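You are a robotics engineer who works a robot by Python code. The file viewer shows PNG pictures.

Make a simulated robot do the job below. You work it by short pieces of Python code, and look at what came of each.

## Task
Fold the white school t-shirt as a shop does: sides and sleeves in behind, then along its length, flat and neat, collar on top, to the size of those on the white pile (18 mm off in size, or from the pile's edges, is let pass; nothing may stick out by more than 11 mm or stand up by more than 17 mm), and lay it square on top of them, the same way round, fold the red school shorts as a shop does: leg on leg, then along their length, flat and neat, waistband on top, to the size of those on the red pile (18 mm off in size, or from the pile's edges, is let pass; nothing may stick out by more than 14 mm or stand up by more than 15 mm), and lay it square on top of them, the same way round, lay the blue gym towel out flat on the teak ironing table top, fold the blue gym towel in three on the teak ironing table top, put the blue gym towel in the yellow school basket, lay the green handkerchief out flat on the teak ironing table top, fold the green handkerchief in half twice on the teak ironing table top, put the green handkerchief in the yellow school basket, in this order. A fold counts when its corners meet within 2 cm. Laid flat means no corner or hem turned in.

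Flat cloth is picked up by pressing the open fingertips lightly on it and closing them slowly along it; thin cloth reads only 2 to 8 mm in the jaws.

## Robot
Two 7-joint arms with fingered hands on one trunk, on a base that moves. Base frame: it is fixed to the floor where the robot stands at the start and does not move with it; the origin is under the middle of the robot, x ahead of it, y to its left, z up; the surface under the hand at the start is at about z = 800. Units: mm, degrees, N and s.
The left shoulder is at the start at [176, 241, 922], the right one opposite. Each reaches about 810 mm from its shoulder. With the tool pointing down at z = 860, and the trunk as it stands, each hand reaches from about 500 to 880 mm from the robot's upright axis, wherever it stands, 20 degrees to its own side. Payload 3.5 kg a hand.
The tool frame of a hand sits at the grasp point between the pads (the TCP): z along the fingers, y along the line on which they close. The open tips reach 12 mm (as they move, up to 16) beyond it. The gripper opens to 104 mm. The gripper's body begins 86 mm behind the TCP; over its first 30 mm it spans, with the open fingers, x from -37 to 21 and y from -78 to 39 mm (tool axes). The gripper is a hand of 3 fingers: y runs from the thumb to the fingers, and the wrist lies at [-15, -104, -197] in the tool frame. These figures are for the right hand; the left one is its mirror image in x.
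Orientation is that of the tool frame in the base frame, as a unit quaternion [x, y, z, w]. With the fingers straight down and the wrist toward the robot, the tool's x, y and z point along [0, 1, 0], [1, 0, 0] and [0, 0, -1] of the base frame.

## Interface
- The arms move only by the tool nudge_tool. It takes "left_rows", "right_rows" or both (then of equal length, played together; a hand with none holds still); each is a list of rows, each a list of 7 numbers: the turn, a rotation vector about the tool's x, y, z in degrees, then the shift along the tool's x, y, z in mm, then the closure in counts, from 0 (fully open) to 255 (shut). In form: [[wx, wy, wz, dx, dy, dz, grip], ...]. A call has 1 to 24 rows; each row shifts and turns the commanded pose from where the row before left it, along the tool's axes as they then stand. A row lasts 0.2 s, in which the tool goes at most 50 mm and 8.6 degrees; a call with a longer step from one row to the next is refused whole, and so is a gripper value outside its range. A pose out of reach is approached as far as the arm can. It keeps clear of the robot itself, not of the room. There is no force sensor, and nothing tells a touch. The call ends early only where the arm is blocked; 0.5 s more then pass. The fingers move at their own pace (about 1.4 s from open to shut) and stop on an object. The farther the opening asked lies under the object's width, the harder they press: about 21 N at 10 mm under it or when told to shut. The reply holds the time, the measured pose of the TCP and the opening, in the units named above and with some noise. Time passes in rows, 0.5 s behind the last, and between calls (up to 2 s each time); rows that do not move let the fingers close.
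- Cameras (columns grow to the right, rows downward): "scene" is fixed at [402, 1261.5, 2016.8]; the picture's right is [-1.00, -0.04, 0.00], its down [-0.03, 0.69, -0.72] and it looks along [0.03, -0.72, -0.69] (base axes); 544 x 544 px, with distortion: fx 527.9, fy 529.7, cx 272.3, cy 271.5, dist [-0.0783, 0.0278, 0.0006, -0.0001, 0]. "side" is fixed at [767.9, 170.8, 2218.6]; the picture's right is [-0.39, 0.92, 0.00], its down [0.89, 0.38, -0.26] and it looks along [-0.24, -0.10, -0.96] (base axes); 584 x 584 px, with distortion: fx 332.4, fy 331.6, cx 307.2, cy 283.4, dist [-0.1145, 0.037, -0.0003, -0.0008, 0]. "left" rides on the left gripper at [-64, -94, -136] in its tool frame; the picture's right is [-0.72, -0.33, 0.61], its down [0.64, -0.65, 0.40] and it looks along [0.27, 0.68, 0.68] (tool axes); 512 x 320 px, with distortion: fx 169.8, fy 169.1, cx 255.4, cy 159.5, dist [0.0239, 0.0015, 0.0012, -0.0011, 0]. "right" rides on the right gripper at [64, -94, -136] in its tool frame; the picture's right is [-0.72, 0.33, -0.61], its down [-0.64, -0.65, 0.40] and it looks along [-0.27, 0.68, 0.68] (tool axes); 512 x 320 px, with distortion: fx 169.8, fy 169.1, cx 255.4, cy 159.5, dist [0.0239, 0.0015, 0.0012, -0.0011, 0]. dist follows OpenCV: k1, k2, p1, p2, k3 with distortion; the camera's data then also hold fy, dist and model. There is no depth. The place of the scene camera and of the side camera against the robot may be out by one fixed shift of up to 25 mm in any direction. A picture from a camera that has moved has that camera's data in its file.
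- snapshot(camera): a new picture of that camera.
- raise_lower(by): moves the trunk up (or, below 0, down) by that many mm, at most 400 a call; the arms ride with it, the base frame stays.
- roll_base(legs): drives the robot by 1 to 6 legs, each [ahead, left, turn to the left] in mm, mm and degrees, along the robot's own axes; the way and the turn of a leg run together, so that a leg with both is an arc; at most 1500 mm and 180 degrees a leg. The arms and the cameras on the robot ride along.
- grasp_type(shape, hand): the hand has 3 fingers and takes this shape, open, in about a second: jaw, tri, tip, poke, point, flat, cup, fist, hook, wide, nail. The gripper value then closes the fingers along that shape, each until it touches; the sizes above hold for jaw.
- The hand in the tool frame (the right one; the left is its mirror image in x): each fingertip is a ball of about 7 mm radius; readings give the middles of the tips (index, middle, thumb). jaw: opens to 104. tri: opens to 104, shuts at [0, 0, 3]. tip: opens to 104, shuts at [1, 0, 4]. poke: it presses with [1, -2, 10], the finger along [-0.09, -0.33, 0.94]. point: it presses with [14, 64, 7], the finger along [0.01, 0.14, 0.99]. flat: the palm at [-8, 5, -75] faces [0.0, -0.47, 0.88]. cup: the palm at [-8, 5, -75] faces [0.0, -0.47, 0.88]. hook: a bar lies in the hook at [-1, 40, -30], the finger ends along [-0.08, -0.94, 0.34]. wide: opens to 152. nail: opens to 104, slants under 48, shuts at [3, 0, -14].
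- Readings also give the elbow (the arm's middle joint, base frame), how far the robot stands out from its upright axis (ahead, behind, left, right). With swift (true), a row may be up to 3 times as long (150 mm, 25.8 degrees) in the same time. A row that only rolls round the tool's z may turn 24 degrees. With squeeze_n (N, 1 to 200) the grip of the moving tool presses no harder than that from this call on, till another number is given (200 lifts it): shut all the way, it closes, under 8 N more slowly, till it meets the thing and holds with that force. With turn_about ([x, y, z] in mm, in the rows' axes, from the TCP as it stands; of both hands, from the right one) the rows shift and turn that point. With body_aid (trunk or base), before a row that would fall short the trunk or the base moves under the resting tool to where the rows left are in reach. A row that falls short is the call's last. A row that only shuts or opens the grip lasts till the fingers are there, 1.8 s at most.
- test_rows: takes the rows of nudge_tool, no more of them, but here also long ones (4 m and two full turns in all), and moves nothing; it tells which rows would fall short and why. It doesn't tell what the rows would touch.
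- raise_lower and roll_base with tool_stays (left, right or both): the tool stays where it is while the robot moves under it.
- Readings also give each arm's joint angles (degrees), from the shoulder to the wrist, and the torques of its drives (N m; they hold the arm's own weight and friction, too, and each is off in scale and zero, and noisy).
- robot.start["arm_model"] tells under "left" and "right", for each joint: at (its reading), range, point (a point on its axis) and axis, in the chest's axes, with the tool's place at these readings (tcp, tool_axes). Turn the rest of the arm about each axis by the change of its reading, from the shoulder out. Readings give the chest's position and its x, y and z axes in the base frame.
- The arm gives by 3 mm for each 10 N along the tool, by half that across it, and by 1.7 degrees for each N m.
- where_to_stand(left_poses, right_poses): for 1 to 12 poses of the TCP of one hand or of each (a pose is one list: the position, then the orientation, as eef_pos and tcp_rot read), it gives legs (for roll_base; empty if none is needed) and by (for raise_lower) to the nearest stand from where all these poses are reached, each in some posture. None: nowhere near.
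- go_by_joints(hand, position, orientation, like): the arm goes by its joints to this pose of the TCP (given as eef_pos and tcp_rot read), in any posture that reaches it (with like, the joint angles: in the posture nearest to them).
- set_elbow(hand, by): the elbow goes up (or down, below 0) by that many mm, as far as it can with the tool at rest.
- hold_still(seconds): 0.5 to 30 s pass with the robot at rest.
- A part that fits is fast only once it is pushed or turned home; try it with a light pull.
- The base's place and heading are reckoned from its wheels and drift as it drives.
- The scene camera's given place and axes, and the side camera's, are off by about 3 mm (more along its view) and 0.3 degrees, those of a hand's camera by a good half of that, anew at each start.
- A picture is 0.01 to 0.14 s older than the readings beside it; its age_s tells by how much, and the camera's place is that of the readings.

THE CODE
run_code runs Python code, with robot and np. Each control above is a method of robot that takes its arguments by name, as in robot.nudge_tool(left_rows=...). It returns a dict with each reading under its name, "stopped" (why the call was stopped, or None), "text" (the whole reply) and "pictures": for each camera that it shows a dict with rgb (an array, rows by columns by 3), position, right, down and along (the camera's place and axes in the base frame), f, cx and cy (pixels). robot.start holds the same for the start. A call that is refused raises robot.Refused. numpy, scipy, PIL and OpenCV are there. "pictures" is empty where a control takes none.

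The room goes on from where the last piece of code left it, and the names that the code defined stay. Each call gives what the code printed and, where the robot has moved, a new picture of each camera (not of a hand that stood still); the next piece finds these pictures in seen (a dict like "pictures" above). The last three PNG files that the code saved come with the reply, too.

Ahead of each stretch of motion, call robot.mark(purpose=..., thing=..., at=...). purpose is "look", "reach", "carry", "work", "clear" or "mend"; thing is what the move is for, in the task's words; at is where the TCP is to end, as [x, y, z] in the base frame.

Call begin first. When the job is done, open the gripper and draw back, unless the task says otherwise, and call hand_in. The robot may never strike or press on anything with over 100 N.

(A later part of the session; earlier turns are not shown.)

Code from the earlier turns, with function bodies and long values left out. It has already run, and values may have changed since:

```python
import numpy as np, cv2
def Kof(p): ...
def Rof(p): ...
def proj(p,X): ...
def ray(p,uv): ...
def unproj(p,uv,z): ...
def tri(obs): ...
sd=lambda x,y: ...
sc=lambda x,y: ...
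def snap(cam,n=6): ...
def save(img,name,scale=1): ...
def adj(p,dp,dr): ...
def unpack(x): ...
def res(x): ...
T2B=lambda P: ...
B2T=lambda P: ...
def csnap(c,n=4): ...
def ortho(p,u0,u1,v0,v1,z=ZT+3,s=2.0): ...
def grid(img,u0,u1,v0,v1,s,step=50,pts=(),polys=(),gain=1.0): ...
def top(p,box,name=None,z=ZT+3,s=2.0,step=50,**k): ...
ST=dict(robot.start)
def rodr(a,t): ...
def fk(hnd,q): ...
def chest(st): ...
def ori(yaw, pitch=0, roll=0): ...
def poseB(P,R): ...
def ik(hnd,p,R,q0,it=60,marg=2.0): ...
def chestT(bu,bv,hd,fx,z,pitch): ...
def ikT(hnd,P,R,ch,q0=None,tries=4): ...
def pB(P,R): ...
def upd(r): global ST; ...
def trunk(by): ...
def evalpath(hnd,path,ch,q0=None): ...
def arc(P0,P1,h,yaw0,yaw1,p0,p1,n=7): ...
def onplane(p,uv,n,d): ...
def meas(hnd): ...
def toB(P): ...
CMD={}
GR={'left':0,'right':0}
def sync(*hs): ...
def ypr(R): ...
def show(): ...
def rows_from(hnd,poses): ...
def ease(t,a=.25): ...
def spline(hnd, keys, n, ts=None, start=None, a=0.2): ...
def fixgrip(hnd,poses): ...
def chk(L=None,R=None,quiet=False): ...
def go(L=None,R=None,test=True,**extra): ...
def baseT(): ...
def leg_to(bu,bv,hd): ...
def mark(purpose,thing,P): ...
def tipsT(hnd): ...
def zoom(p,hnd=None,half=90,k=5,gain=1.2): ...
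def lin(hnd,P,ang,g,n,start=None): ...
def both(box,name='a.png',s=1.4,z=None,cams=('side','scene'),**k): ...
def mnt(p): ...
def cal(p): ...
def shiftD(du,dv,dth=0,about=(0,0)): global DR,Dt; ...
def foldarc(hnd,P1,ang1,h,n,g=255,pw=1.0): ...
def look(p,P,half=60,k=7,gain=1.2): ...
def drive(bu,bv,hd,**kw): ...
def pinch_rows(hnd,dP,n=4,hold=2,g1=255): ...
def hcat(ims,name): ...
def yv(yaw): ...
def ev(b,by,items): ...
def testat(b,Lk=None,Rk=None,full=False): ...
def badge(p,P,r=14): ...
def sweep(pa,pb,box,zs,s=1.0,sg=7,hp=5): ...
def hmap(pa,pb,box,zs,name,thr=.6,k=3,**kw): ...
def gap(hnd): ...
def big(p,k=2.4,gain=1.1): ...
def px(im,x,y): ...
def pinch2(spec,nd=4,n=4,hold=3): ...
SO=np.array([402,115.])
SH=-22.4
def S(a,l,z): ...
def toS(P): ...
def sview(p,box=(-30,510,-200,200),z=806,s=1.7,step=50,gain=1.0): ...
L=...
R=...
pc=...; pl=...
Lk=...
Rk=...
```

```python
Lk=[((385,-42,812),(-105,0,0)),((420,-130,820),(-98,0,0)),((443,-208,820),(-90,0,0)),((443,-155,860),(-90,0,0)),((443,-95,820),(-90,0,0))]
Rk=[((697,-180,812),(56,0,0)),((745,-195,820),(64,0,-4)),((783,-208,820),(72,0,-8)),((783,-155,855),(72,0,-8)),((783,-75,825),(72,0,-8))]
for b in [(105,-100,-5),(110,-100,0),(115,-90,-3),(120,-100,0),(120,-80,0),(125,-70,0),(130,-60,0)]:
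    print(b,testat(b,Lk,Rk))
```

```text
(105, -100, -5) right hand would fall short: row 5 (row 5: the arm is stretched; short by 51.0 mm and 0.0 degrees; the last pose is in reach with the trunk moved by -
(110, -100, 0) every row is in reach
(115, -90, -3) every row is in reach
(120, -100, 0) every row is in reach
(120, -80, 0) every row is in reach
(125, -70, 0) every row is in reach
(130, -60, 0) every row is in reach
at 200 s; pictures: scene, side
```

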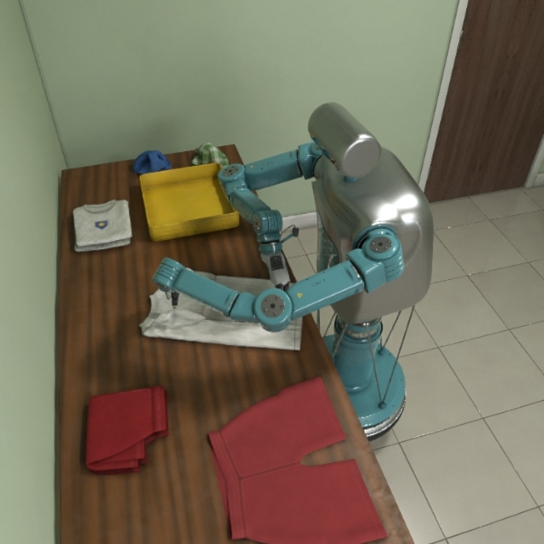

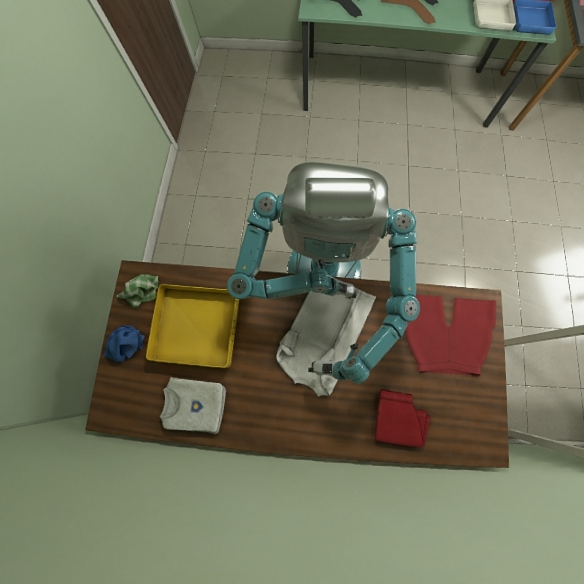

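```python
mark('reach',"white school t-shirt: right edge",(388,-42,835))
pl_old=pl
drive(122,-75,0)
L=spline('left',[((640,50,905),(-90,0,0),190),((470,40,885),(-100,0,0),175),((389,-40,838),(-105,0,0),168)],15)
R=spline('right',[((470,-150,895),(80,0,0),205),((580,-190,885),(66,0,0),215),(S(325,-158,850),(56,0,0),215)],15)
if chk(L,R):
    go(L,R); show()
    pl=csnap('left'); pr=csnap('right'); ps=csnap('side'); pc=csnap('scene')
    hcat([sview(pl,(-30,110,-210,-70),z=804,s=5,step=20,gain=1.3),sview(ps,(-30,110,-210,-70),z=804,s=5,step=20,gain=1.3)],'a.png')
    hcat([sview(p,(270,450,-220,-80),z=818,s=4,step=20,gain=1.1) for p in (pl_old,pr,pc)],'b.png')
    big(pr,2).save('c.png')
```

```text
base [ 1.252e+02 -7.800e+01 -1.000e-01] t 201.1
left 15 max turn 2.3 max step 39.4
right 15 max turn 3.9 max step 34.4
every row is in reach
left fingertips at the last pose, as now bent (base frame): [[375.0, 65.0, 835.0], [392.0, 66.0, 835.0], [379.0, 103.0, 836.0]]
right fingertips at the last pose, as now bent (base frame): [[655.0, 74.0, 846.0], [672.0, 69.0, 846.0], [651.0, 36.0, 847.0]]
left P [387.9 -41.6 839. ] ypr [-1.049e+02  1.000e-01  1.000e-01] w 34.2 meas-cmd [-1.1 -1.6  1. ] tips [[-5.9, 24.9, 3.5], [10.6, 25.4, 4.1], [0.1, -25.4, 3.0]] tipz [828.5 828.  828.9]
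     q [59.8, 37.8, -71.6, 139.0, 69.9, -71.2, -13.3] tau [6.52, 1.9, 4.66, 2.32, 0.21, 0.58, 0.01]
right P [ 640.9 -154.   850.2] ypr [56.2  0.  -0.3] w 17.1 meas-cmd [-1.4  0.9  0.2] tips [[5.9, 16.2, 3.7], [-11.2, 14.8, 3.7], [0.0, -15.9, 2.3]] tipz [839.5 839.6 840.9]
     q [81.0, 39.4, -79.2, 105.5, 68.3, -55.3, 9.7] tau [16.62, -0.12, 4.19, 1.98, -0.05, 0.81, 0.11]
at 205 s; pictures: scene, right, left, side, a.png, b.png, c.png
```

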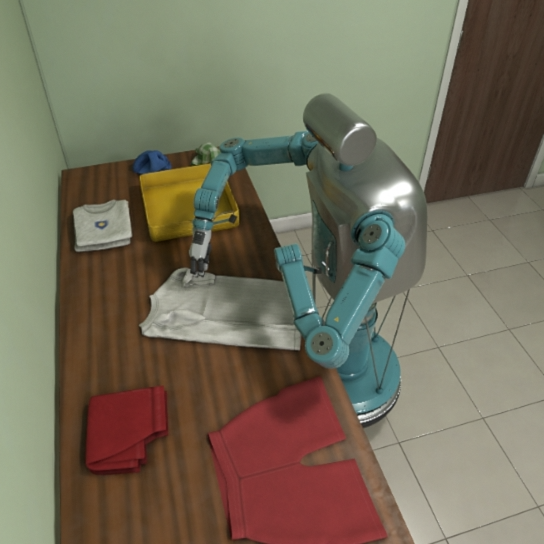

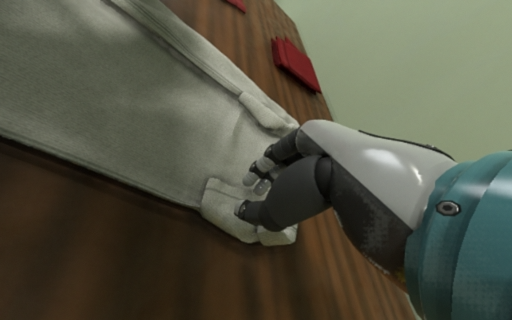

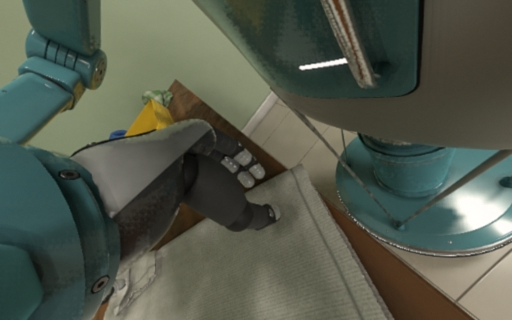

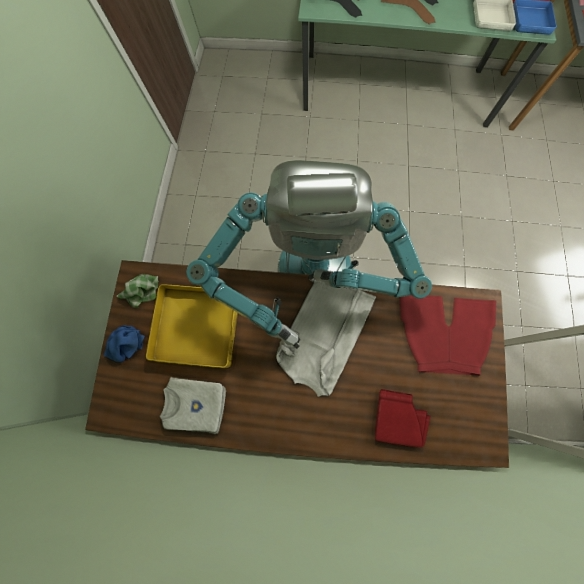

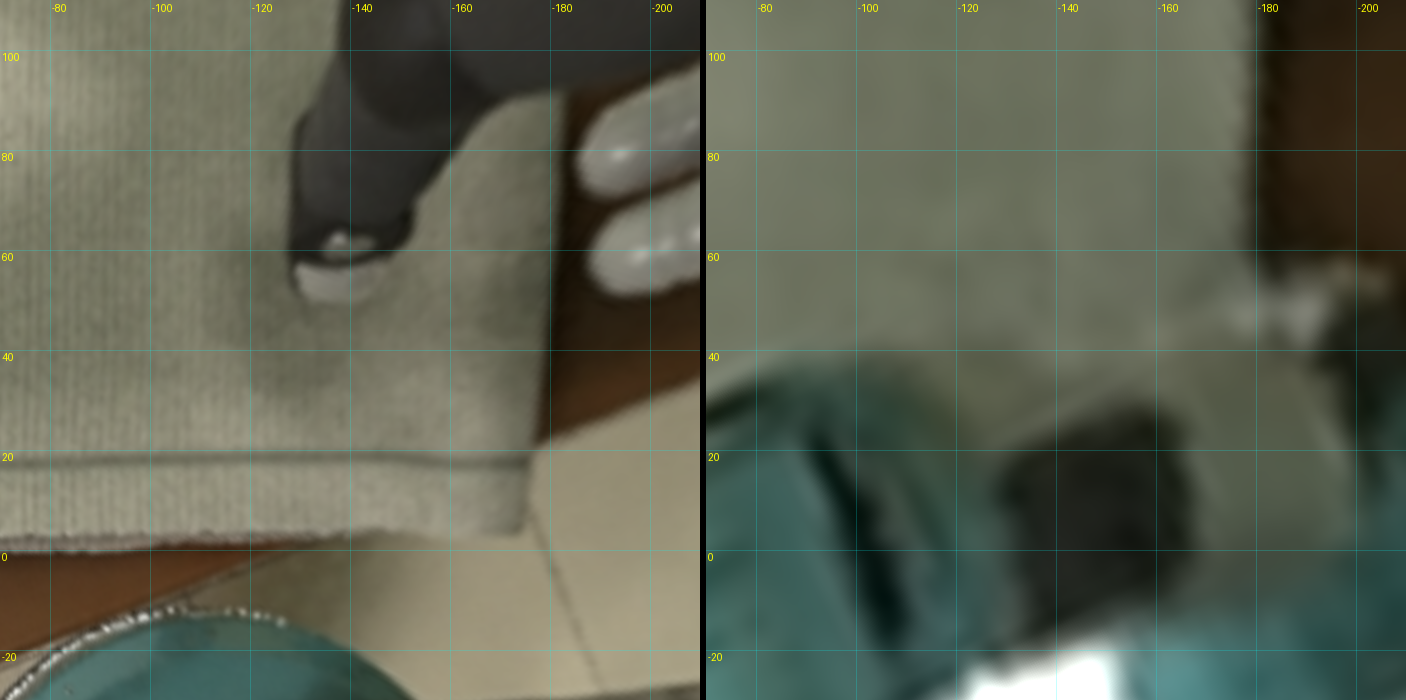

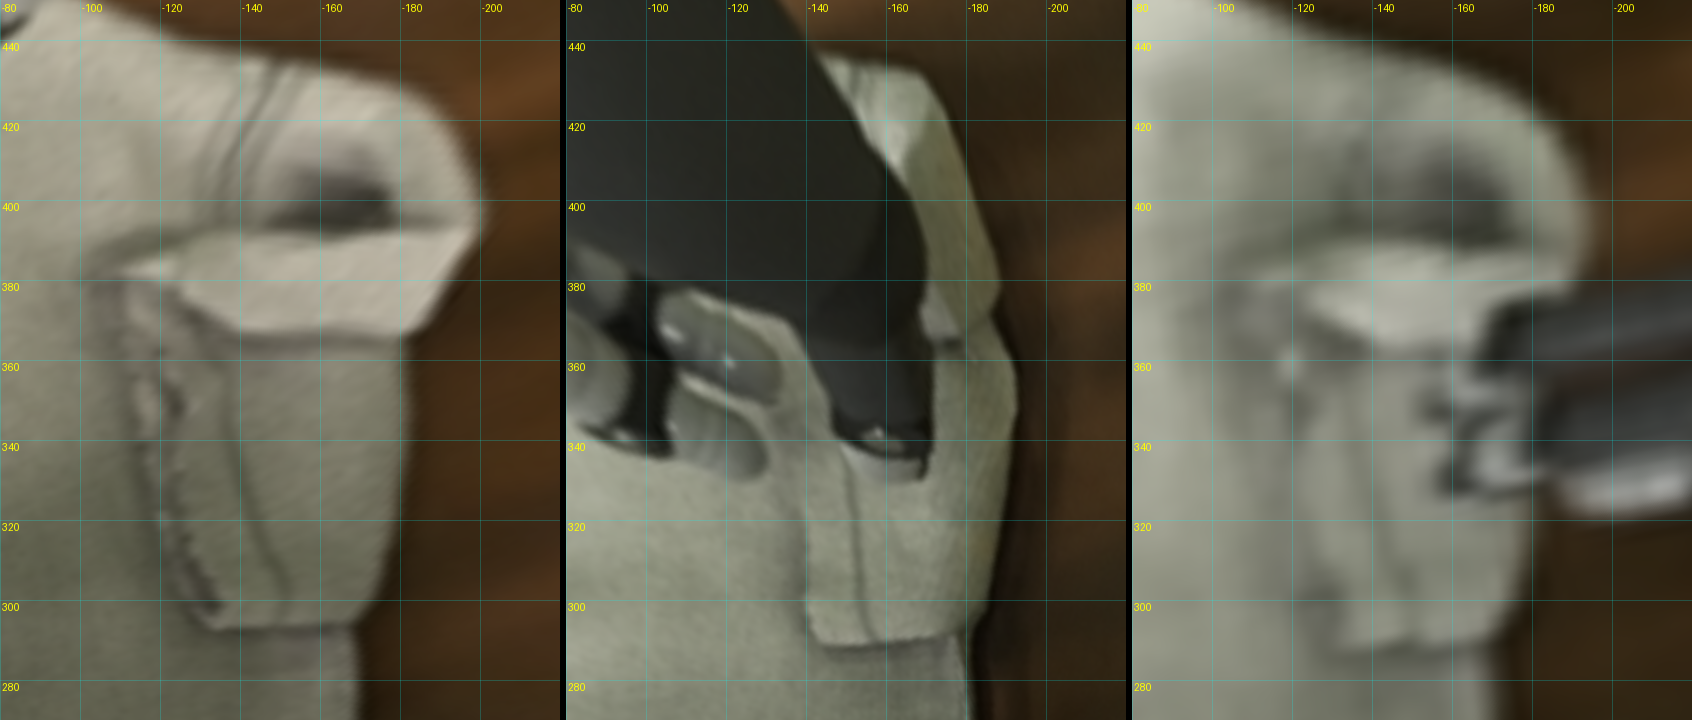

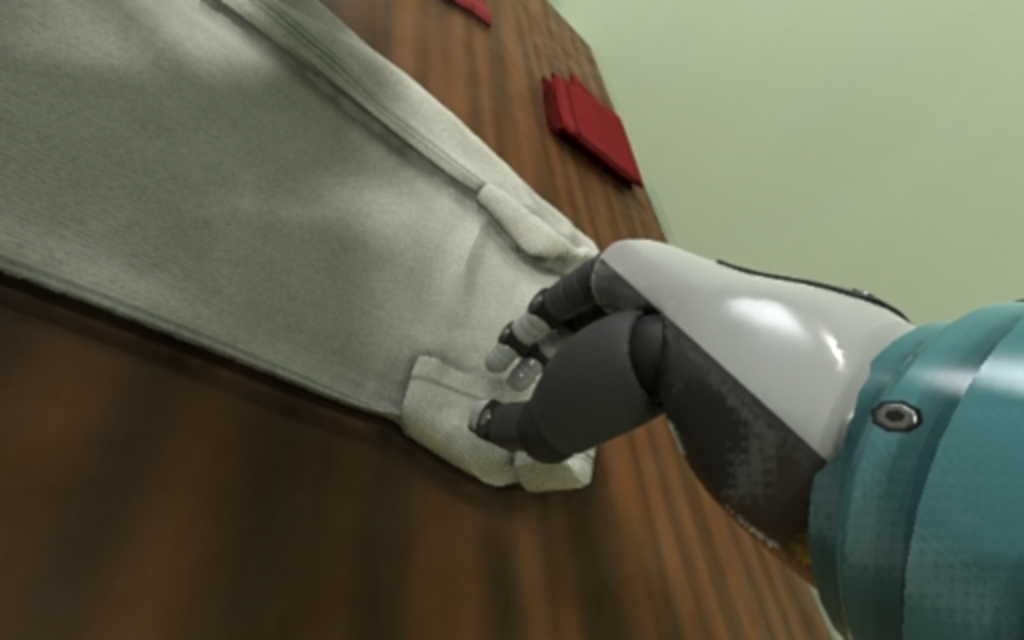

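```python
L,_=pinch2({'left':(S(47,-150,810.5),(-107,0,0),168,-14*yv(-107))},nd=3,n=5)
R=lin('right',S(338,-158,826),(56,0,0),215,len(L)-2)
R=[(CMD['right'][0],CMD['right'][1],215)]*6+spline('right',[(S(340,-158,825),(56,0,0),215)],len(L)-6)
go(L,R); print(gap('left'),ST['left_width'])
mark('work',"white school t-shirt: right sleeve smoothed",S(425,-152,850))
R=spline('right',[(S(375,-158,826),(56,0,0),215),(S(410,-154,828),(56,0,0),215),(S(428,-150,832),(56,0,0),205),(S(420,-155,858),(56,0,0),180)],10)
go(None,R); show()
pr=csnap('right'); pc=csnap('scene'); ps=csnap('side')
hcat([sview(p,(270,500,-220,-60),z=812,s=3.6,step=20,gain=1.1) for p in (pr,pc,ps)],'b.png')
big(pr,2).save('c.png')
```

```text
14.4 9.6
left P [392.3 -29.9 812.9] ypr [-1.066e+02  1.000e-01  1.000e-01] w 8.1 meas-cmd [-0.1 -1.6  2.4] tips [[-7.7, 9.8, 4.3], [11.2, 8.7, 3.2], [-2.9, -3.9, -0.1]] tipz [801.6 802.7 806. ]
     q [57.3, 40.8, -73.1, 136.4, 69.9, -68.0, -20.7] tau [5.99, 2.09, 3.42, 2.34, 0.19, 0.03, 0.08]
right P [ 731.6 -188.3  858.5] ypr [56.1  0.2 -0.3] w 29.6 meas-cmd [0.4 0.1 0.5] tips [[5.8, 21.5, 5.0], [-10.5, 23.3, 4.0], [-0.7, -23.3, 2.3]] tipz [846.5 847.6 849.1]
     q [84.2, 33.8, -76.3, 81.1, 83.1, -55.2, -13.4] tau [20.26, -0.41, 4.25, 1.65, 0.15, 0.56, 0.1]
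at 210 s; pictures: scene, right, left, side, b.png, c.png
```

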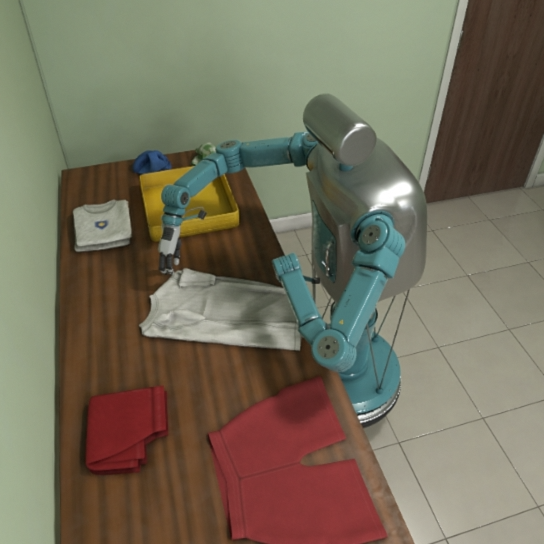

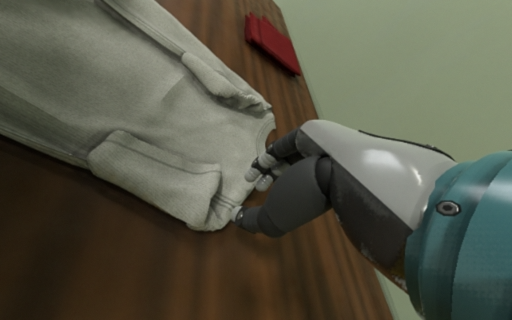

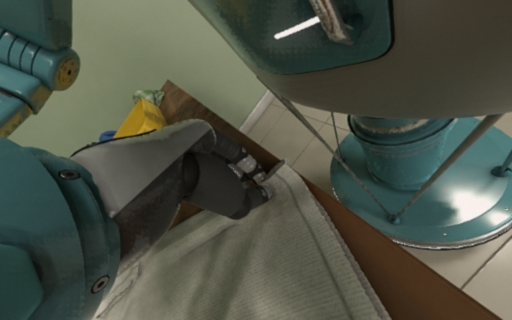

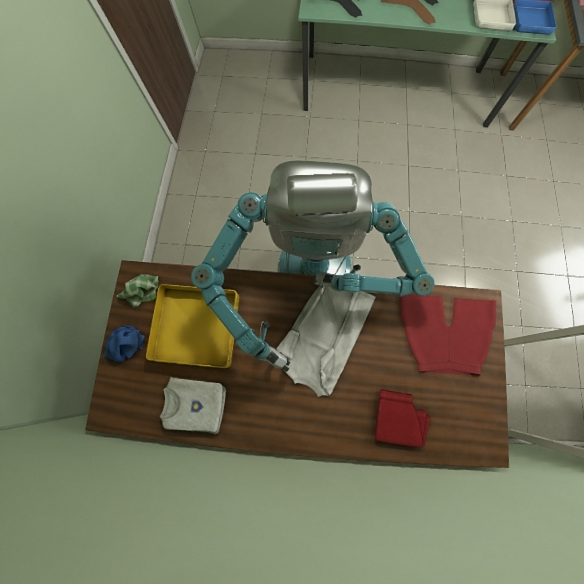

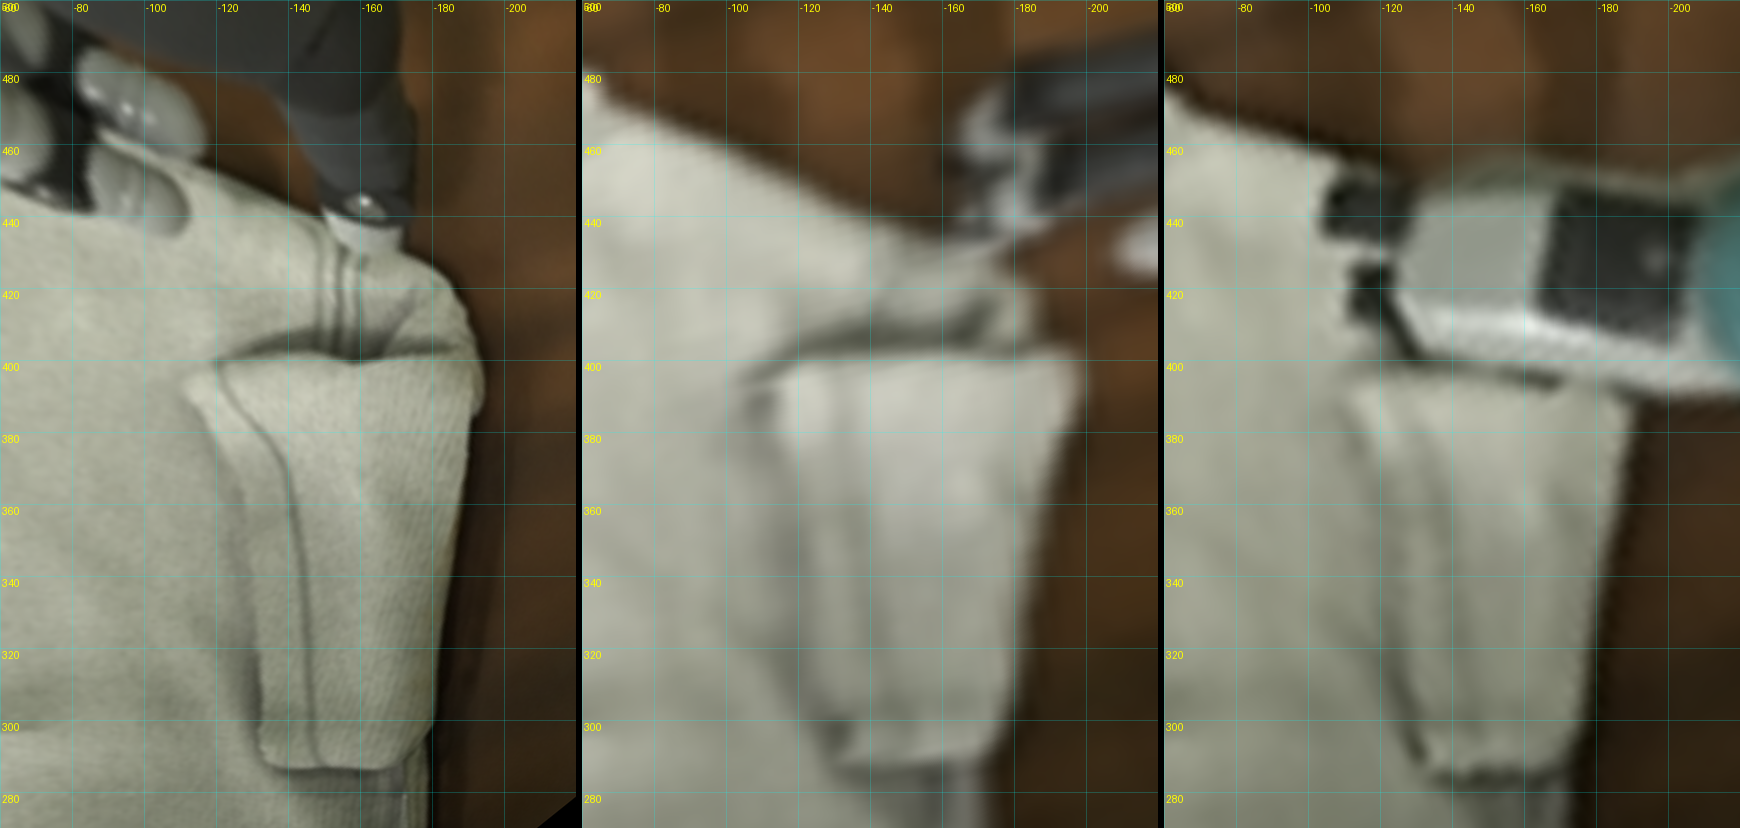

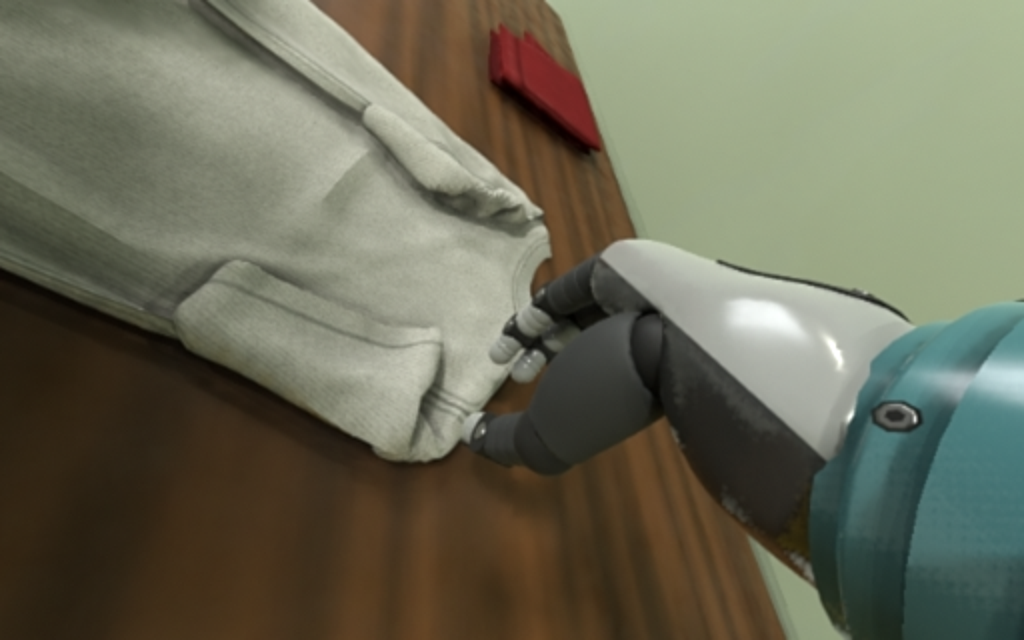

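```python
mark('reach',"white school t-shirt: right edge at the shoulder",S(378,-172,814))
R=spline('right',[(S(385,-176,850),(59,0,0),190),(S(377,-179,814),(60,0,0),190)],6); R+=[R[-1]]
cm,g0=CMD['right'],GR['right']; CMD['right']=(R[-1][0],R[-1][1]); GR['right']=190
R+=pinch_rows('right',6*yv(60),n=4,hold=3); CMD['right']=cm; GR['right']=g0
go(None,R); show(); print(gap('right'),toS(meas('left')[0]),toS(meas('right')[0]))
pr=csnap('right'); look(pr,S(378,-172,814),70,7,1.2).save('a.png')
```

```text
left P [392.2 -29.9 812.9] ypr [-1.066e+02  1.000e-01  1.000e-01] w 8.1 meas-cmd [-0.2 -1.7  2.4] tips [[-7.7, 9.8, 4.3], [11.2, 8.7, 3.2], [-2.9, -3.9, -0.1]] tipz [801.6 802.7 806. ]
     q [57.3, 40.8, -73.2, 136.4, 69.9, -68.0, -20.7] tau [5.83, 2.42, 3.65, 2.3, 0.14, 0.11, 0.01]
right P [ 685.4 -188.1  814.9] ypr [60.   0.1 -0.2] w 8.9 meas-cmd [0.1 0.8 0.9] tips [[5.4, 9.8, 3.2], [-10.1, 6.9, 0.8], [1.0, -3.9, -0.3]] tipz [804.7 807.2 808.2]
     q [79.0, 38.7, -79.3, 90.7, 79.8, -50.1, -12.1] tau [16.92, 0.88, 3.42, 1.85, 0.04, 0.33, 0.12]
13.700000000000001 [  46.2 -137.7] [ 377.6 -172.2]
at 213 s; pictures: scene, right, side, a.png
```

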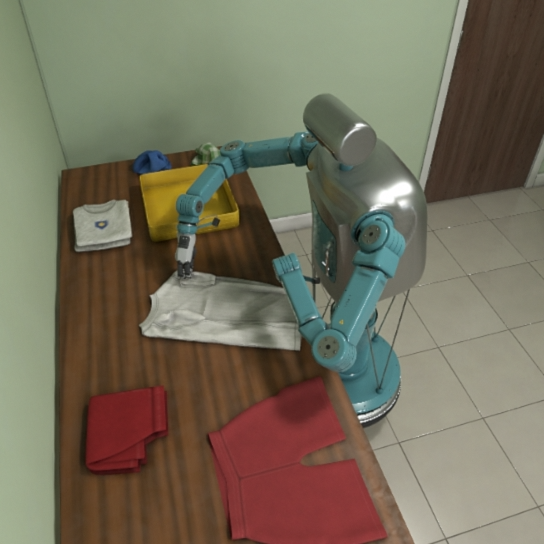

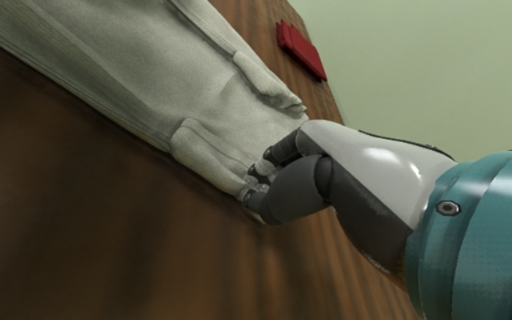

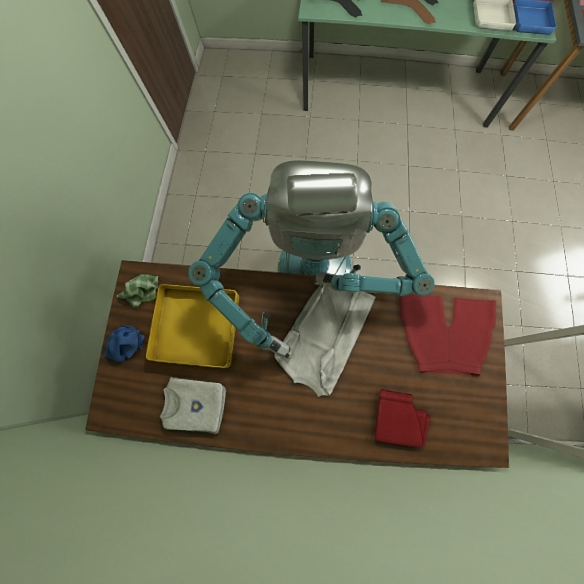

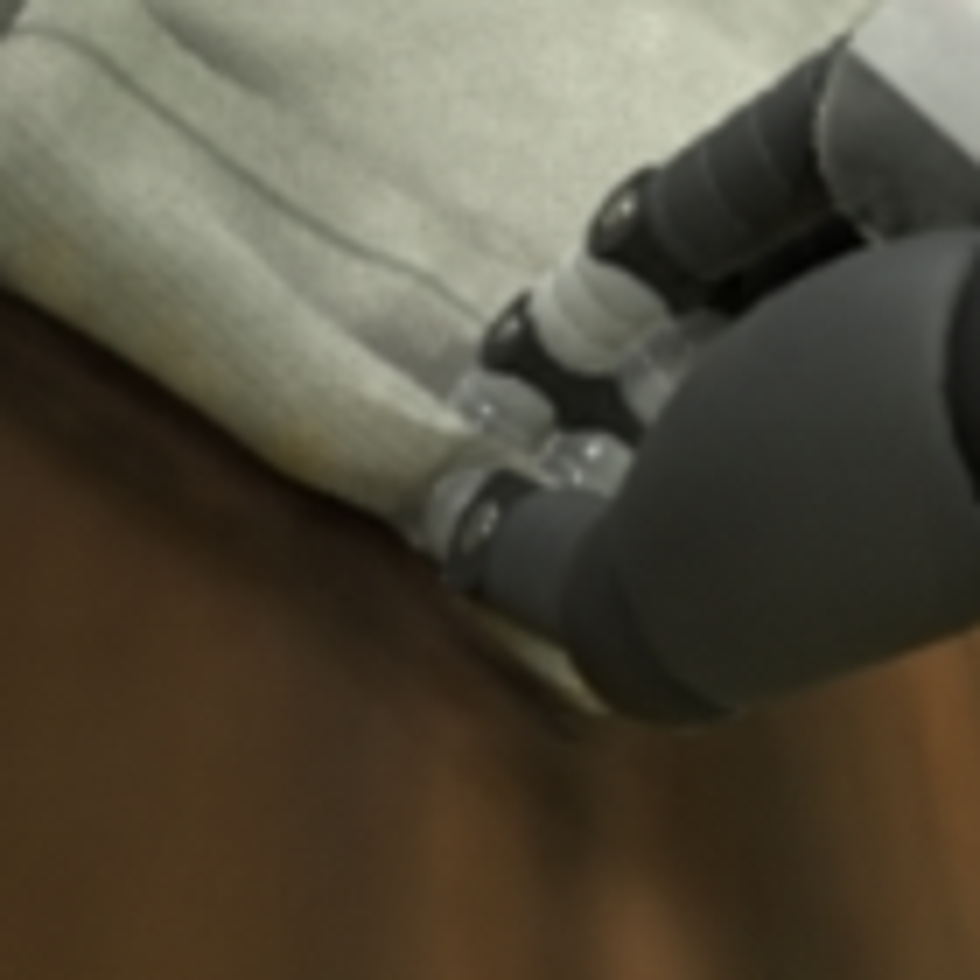

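```python
def slide_paths(SO1,SH1,hands,n):
    # rigid motion of the shirt frame about its fixed centre; hands: {h:(a,l,z,ang1)}
    th=np.radians(SH1-SH); Rm=lambda t:np.array([[np.cos(t),-np.sin(t)],[np.sin(t),np.cos(t)]])
    c=np.linalg.solve(np.eye(2)-Rm(th),np.array(SO1,float)-Rm(th)@SO); out={}
    for h,(a,l,z,ang1) in hands.items():
        P0=CMD[h][0]; a0=ypr(CMD[h][1]); rows=[]
        for t in ease(np.arange(1,n+1)/n,.2):
            k=min(1,t*4); Q=P0+(S(a,l,z)-P0)*k
            rows.append((np.r_[c+Rm(th*t)@(Q[:2]-c),Q[2]],ori(*(a0+(np.array(ang1,float)-a0)*t)),GR[h]))
        out[h]=rows
    return out.get('left'),out.get('right'),c
sync()
L,R,c=slide_paths((398,-62),0,{'left':(46,-140,819,(-88,0,0)),'right':(380,-176,821,(74,0,-8))},16); print(c,L[-1][0],R[-1][0])
mark('mend',"white school t-shirt: squared on the table",L[-1][0])
if chk(L,R):
    go(L,R); show(); print(gap('left'),gap('right'))
    SO=np.array([398,-62.]); SH=0.
    pl=csnap('left'); pr=csnap('right'); ps=csnap('side'); pc=csnap('scene')
    hcat([sview(ps,(-30,510,-220,160),z=808),sview(pc,(-30,510,-220,160),z=808)],'a.png')
    big(pr,2).save('c.png')
```

```text
[846.9576607   16.39926191] [ 444. -202.  819.] [ 778. -238.  821.]
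left 16 max turn 1.5 max step 14.6
right 16 max turn 1.3 max step 9.2
every row is in reach
left fingertips at the last pose, as now bent (base frame): [[478.0, -64.0, 813.0], [495.0, -57.0, 814.0], [477.0, -49.0, 817.0]]
right fingertips at the last pose, as now bent (base frame): [[805.0, 27.0, 816.0], [821.0, 24.0, 820.0], [810.0, 13.0, 820.0]]
left P [ 441.2 -201.5  817.1] ypr [-88.5  -0.5  -0.3] w 7.1 meas-cmd [-2.8  0.5 -1.9] tips [[-7.7, 9.8, 4.3], [10.2, 6.7, 1.6], [-2.9, -3.9, -0.1]] tipz [805.7 808.4 810.2]
     q [60.9, 6.5, -76.1, 111.7, 50.7, -73.6, 5.1] tau [8.71, -2.67, 5.25, 3.09, 0.06, 0.65, 0.06]
right P [ 776.6 -237.5  820.3] ypr [74.1 -0.  -7.9] w 1.2 meas-cmd [-1.4  0.5 -0.7] tips [[4.5, 9.3, 3.6], [-12.6, 4.9, 2.1], [0.3, -2.6, 2.1]] tipz [809.1 813.  811.2]
     q [81.2, 28.3, -71.8, 57.8, 96.3, -58.4, -57.6] tau [21.08, 0.76, 3.18, 2.54, 0.1, 0.6, 0.19]
13.700000000000001 11.9
at 217 s; pictures: scene, right, left, side, a.png, c.png
```

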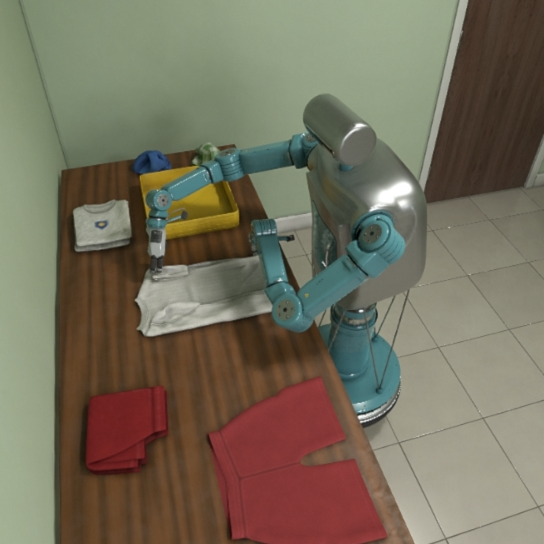

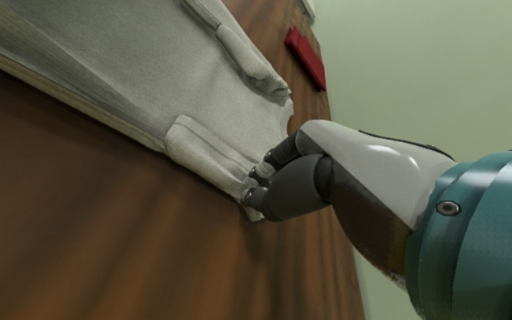

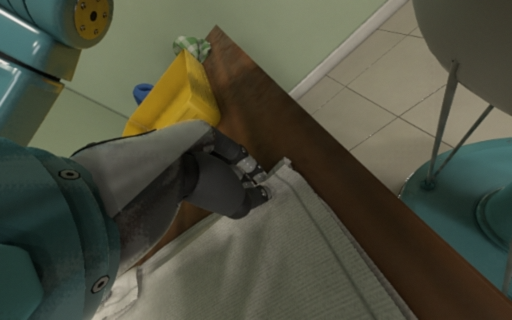

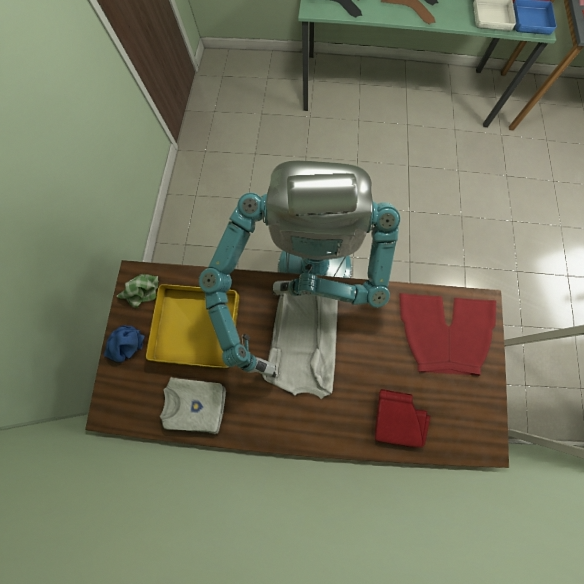

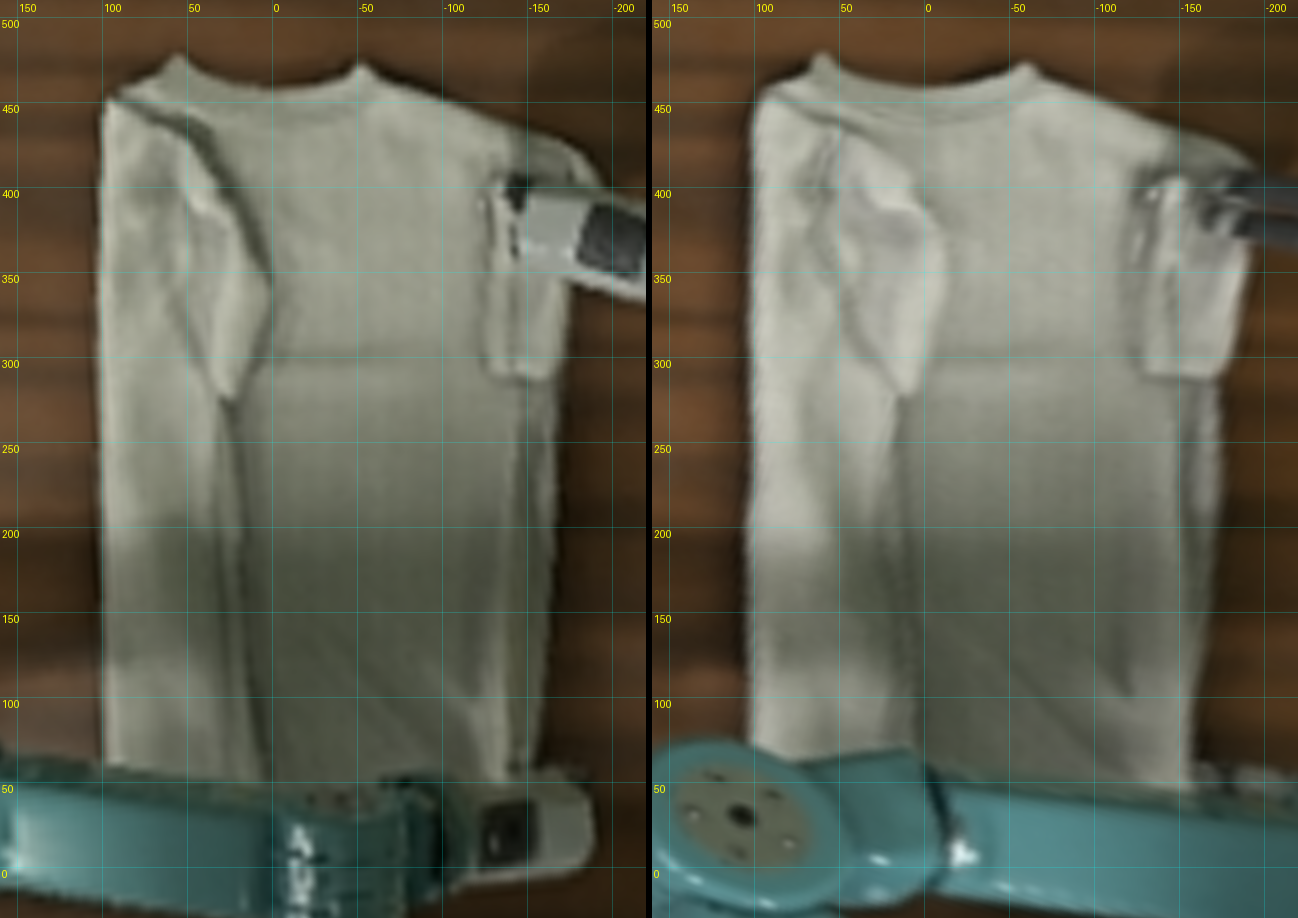

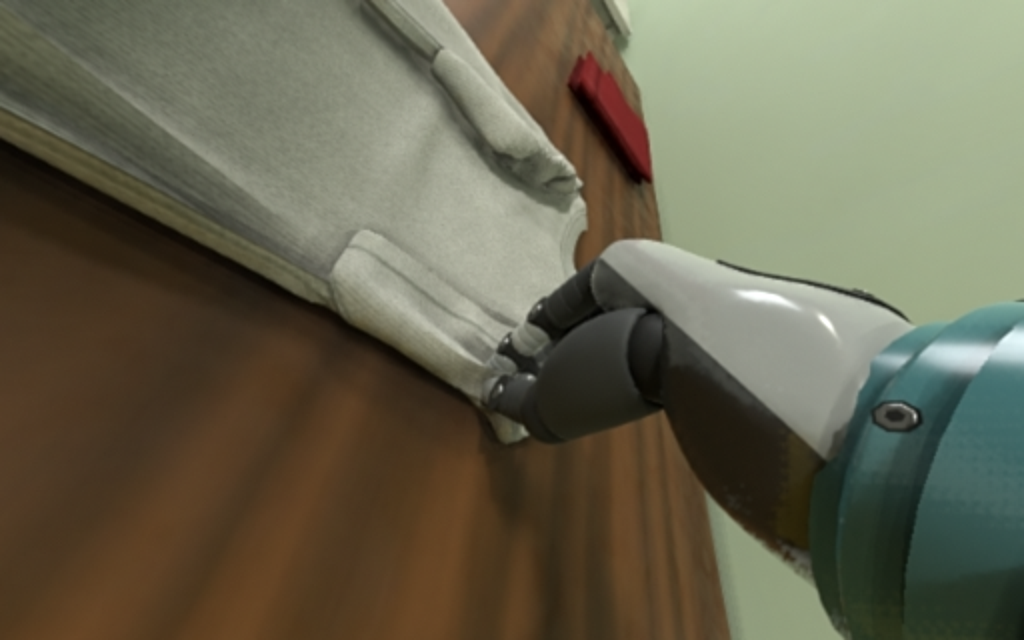

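```python
mark('work',"white school t-shirt: right side fold",S(378,-15,828))
L=foldarc('left',S(44,-53,821),(-88,0,0),32,14)
R=foldarc('right',S(378,-16,828),(74,0,-8),52,14)
if chk(L,R):
    go(L,R); show(); print(gap('left'),gap('right'))
    pl=csnap('left'); pr=csnap('right'); ps=csnap('side'); pc=csnap('scene')
    hcat([sview(p,(-30,510,-150,150),z=808) for p in (ps,pc,pr)],'a.png')
    big(pl,1.8,1.3).save('b.png'); big(pr,2).save('c.png')
```

```text
left 14 max turn 0.0 max step 11.4
right 14 max turn 0.0 max step 21.1
every row is in reach
left fingertips at the last pose, as now bent (base frame): [[450.0, 18.0, 816.0], [466.0, 27.0, 818.0], [449.0, 33.0, 820.0]]
right fingertips at the last pose, as now bent (base frame): [[755.0, 177.0, 822.0], [771.0, 173.0, 826.0], [759.0, 166.0, 825.0]]
left P [ 441.5 -113.9  819.4] ypr [-88.5  -0.4  -0.3] w 1.8 meas-cmd [-0.5  1.1 -1.6] tips [[-11.5, 9.1, 3.5], [11.2, 5.2, 2.0], [-3.5, -3.0, 1.0]] tipz [808.9 810.3 811.4]
     q [58.3, 23.1, -72.1, 125.8, 55.1, -73.5, 1.9] tau [7.53, -0.11, 4.42, 2.76, 0.02, 0.38, 0.08]
right P [774.5 -78.3 825.8] ypr [74.1 -0.  -7.8] w 1.2 meas-cmd [-1.5 -0.3 -2.2] tips [[4.5, 9.3, 3.6], [-12.6, 4.9, 2.1], [0.3, -2.6, 2.1]] tipz [814.6 818.4 816.7]
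     q [85.4, 8.0, -78.6, 49.3, 90.2, -52.7, -43.3] tau [21.41, -1.57, 3.08, 1.87, 0.18, 0.71, 0.09]
12.1 11.9
at 220 s; pictures: scene, right, left, side, a.png, b.png, c.png
```

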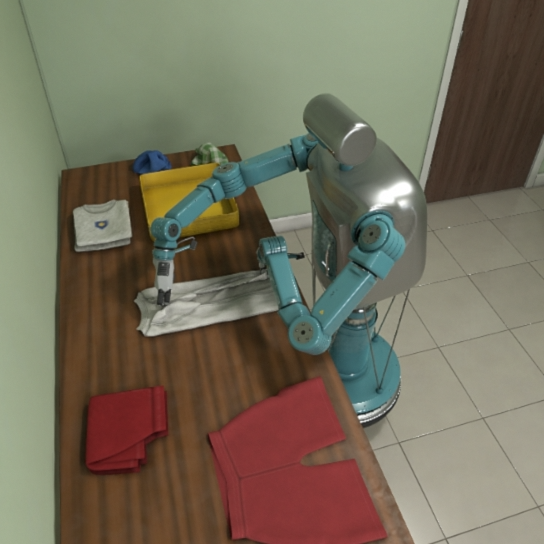

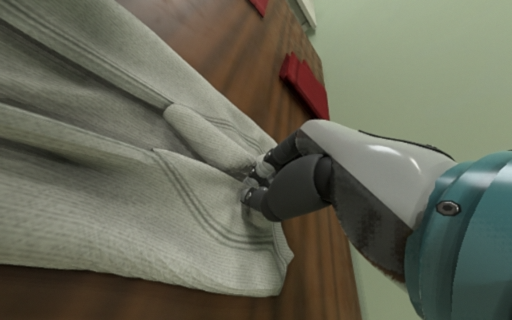

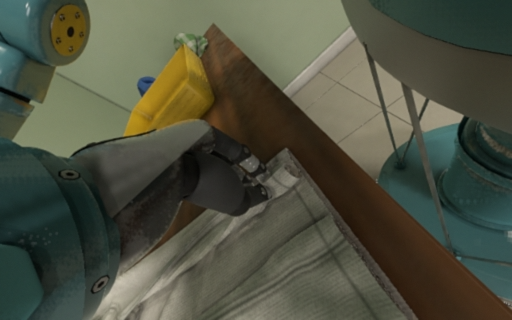

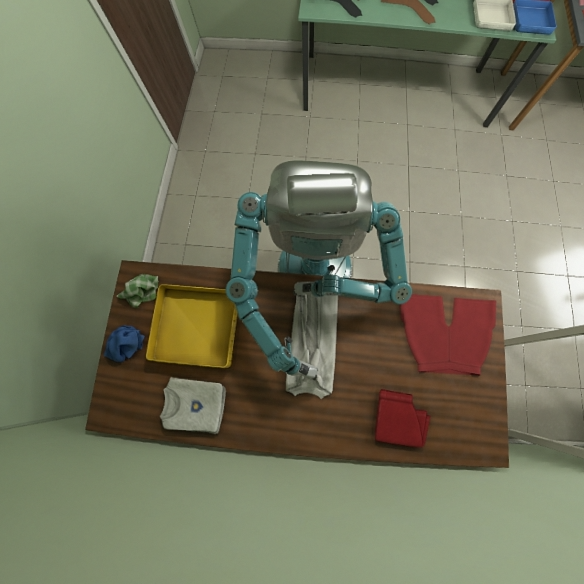

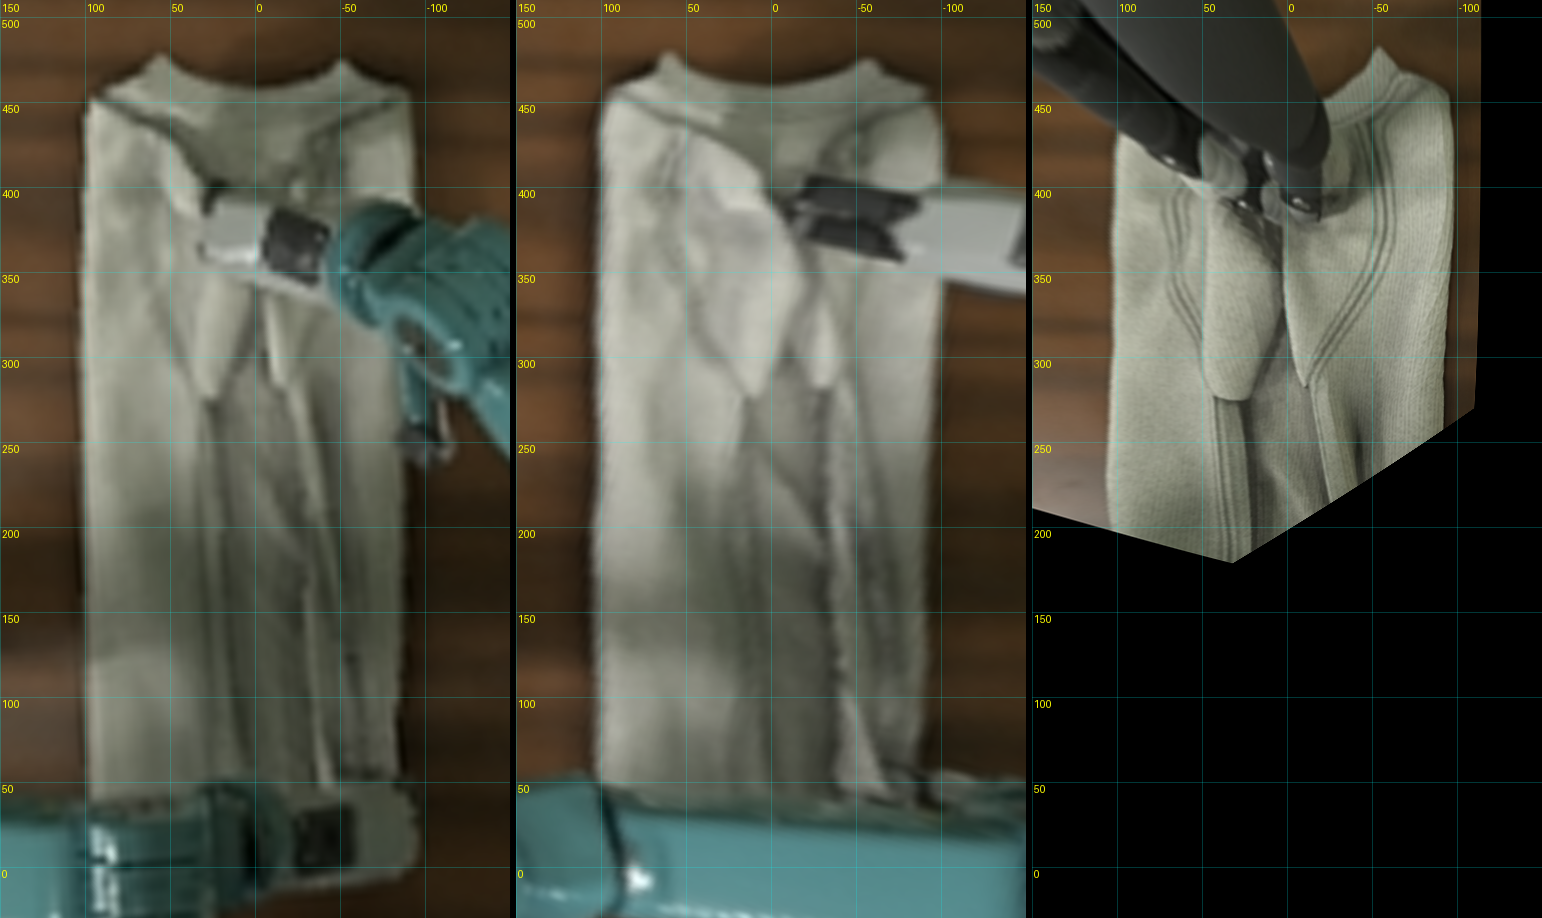

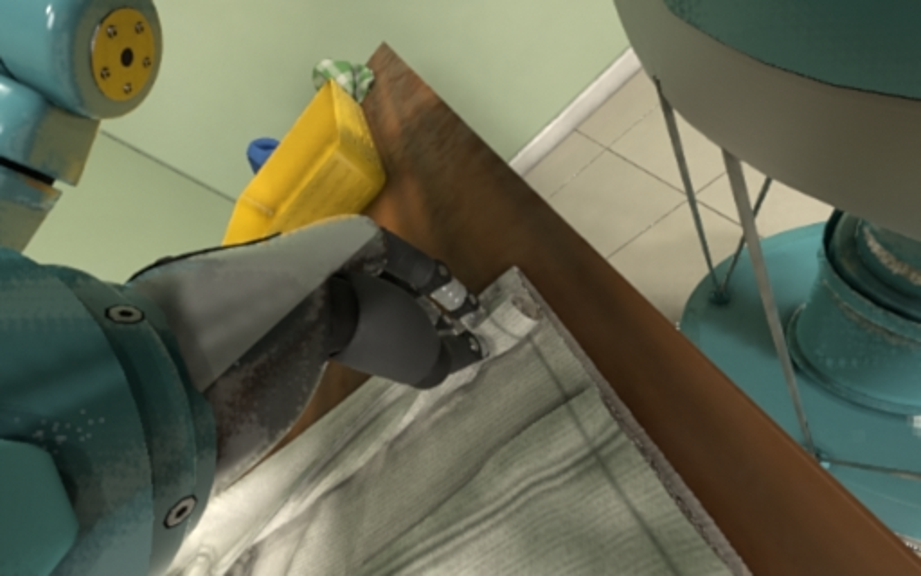

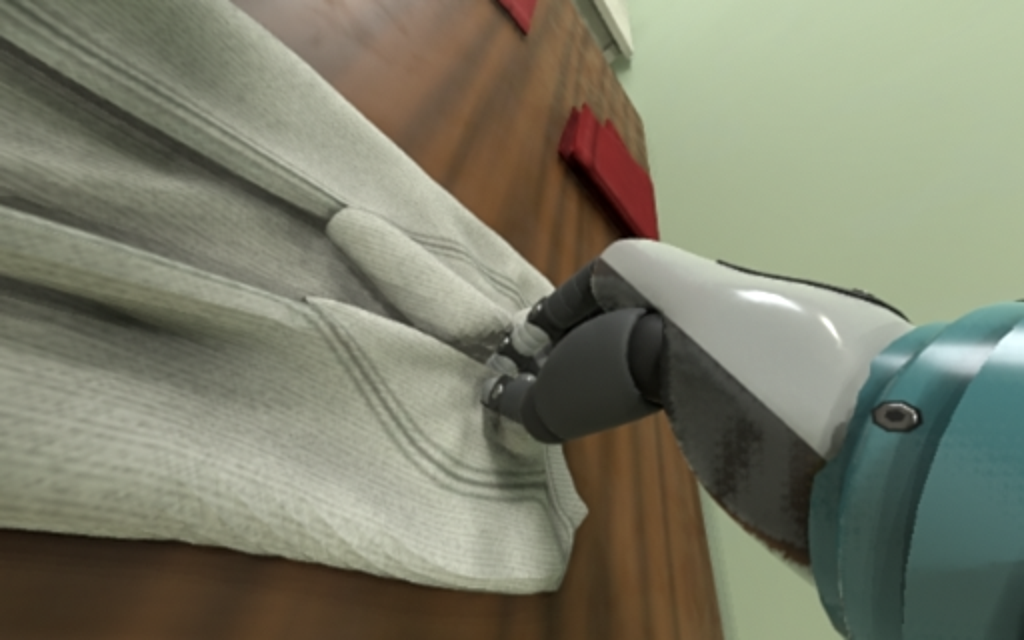

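```python
mark('work',"white school t-shirt: right side fold",S(44,-76,822))
L=spline('left',[(S(44,-66,825),(-88,0,0),255),(S(44,-77,823),(-88,0,0),255)],5)
R=spline('right',[(S(378,-22,827),(74,0,-8),255)],5)
go(L,R)
ps=csnap('side'); pc=csnap('scene'); pl=csnap('left')
hcat([sview(p,(-30,510,-150,150),z=808) for p in (ps,pc)],'a.png'); look(pl,S(30,-60,810),80,6,1.4).save('b.png')
```

```text
at 221 s; pictures: scene, right, left, side, a.png, b.png
```

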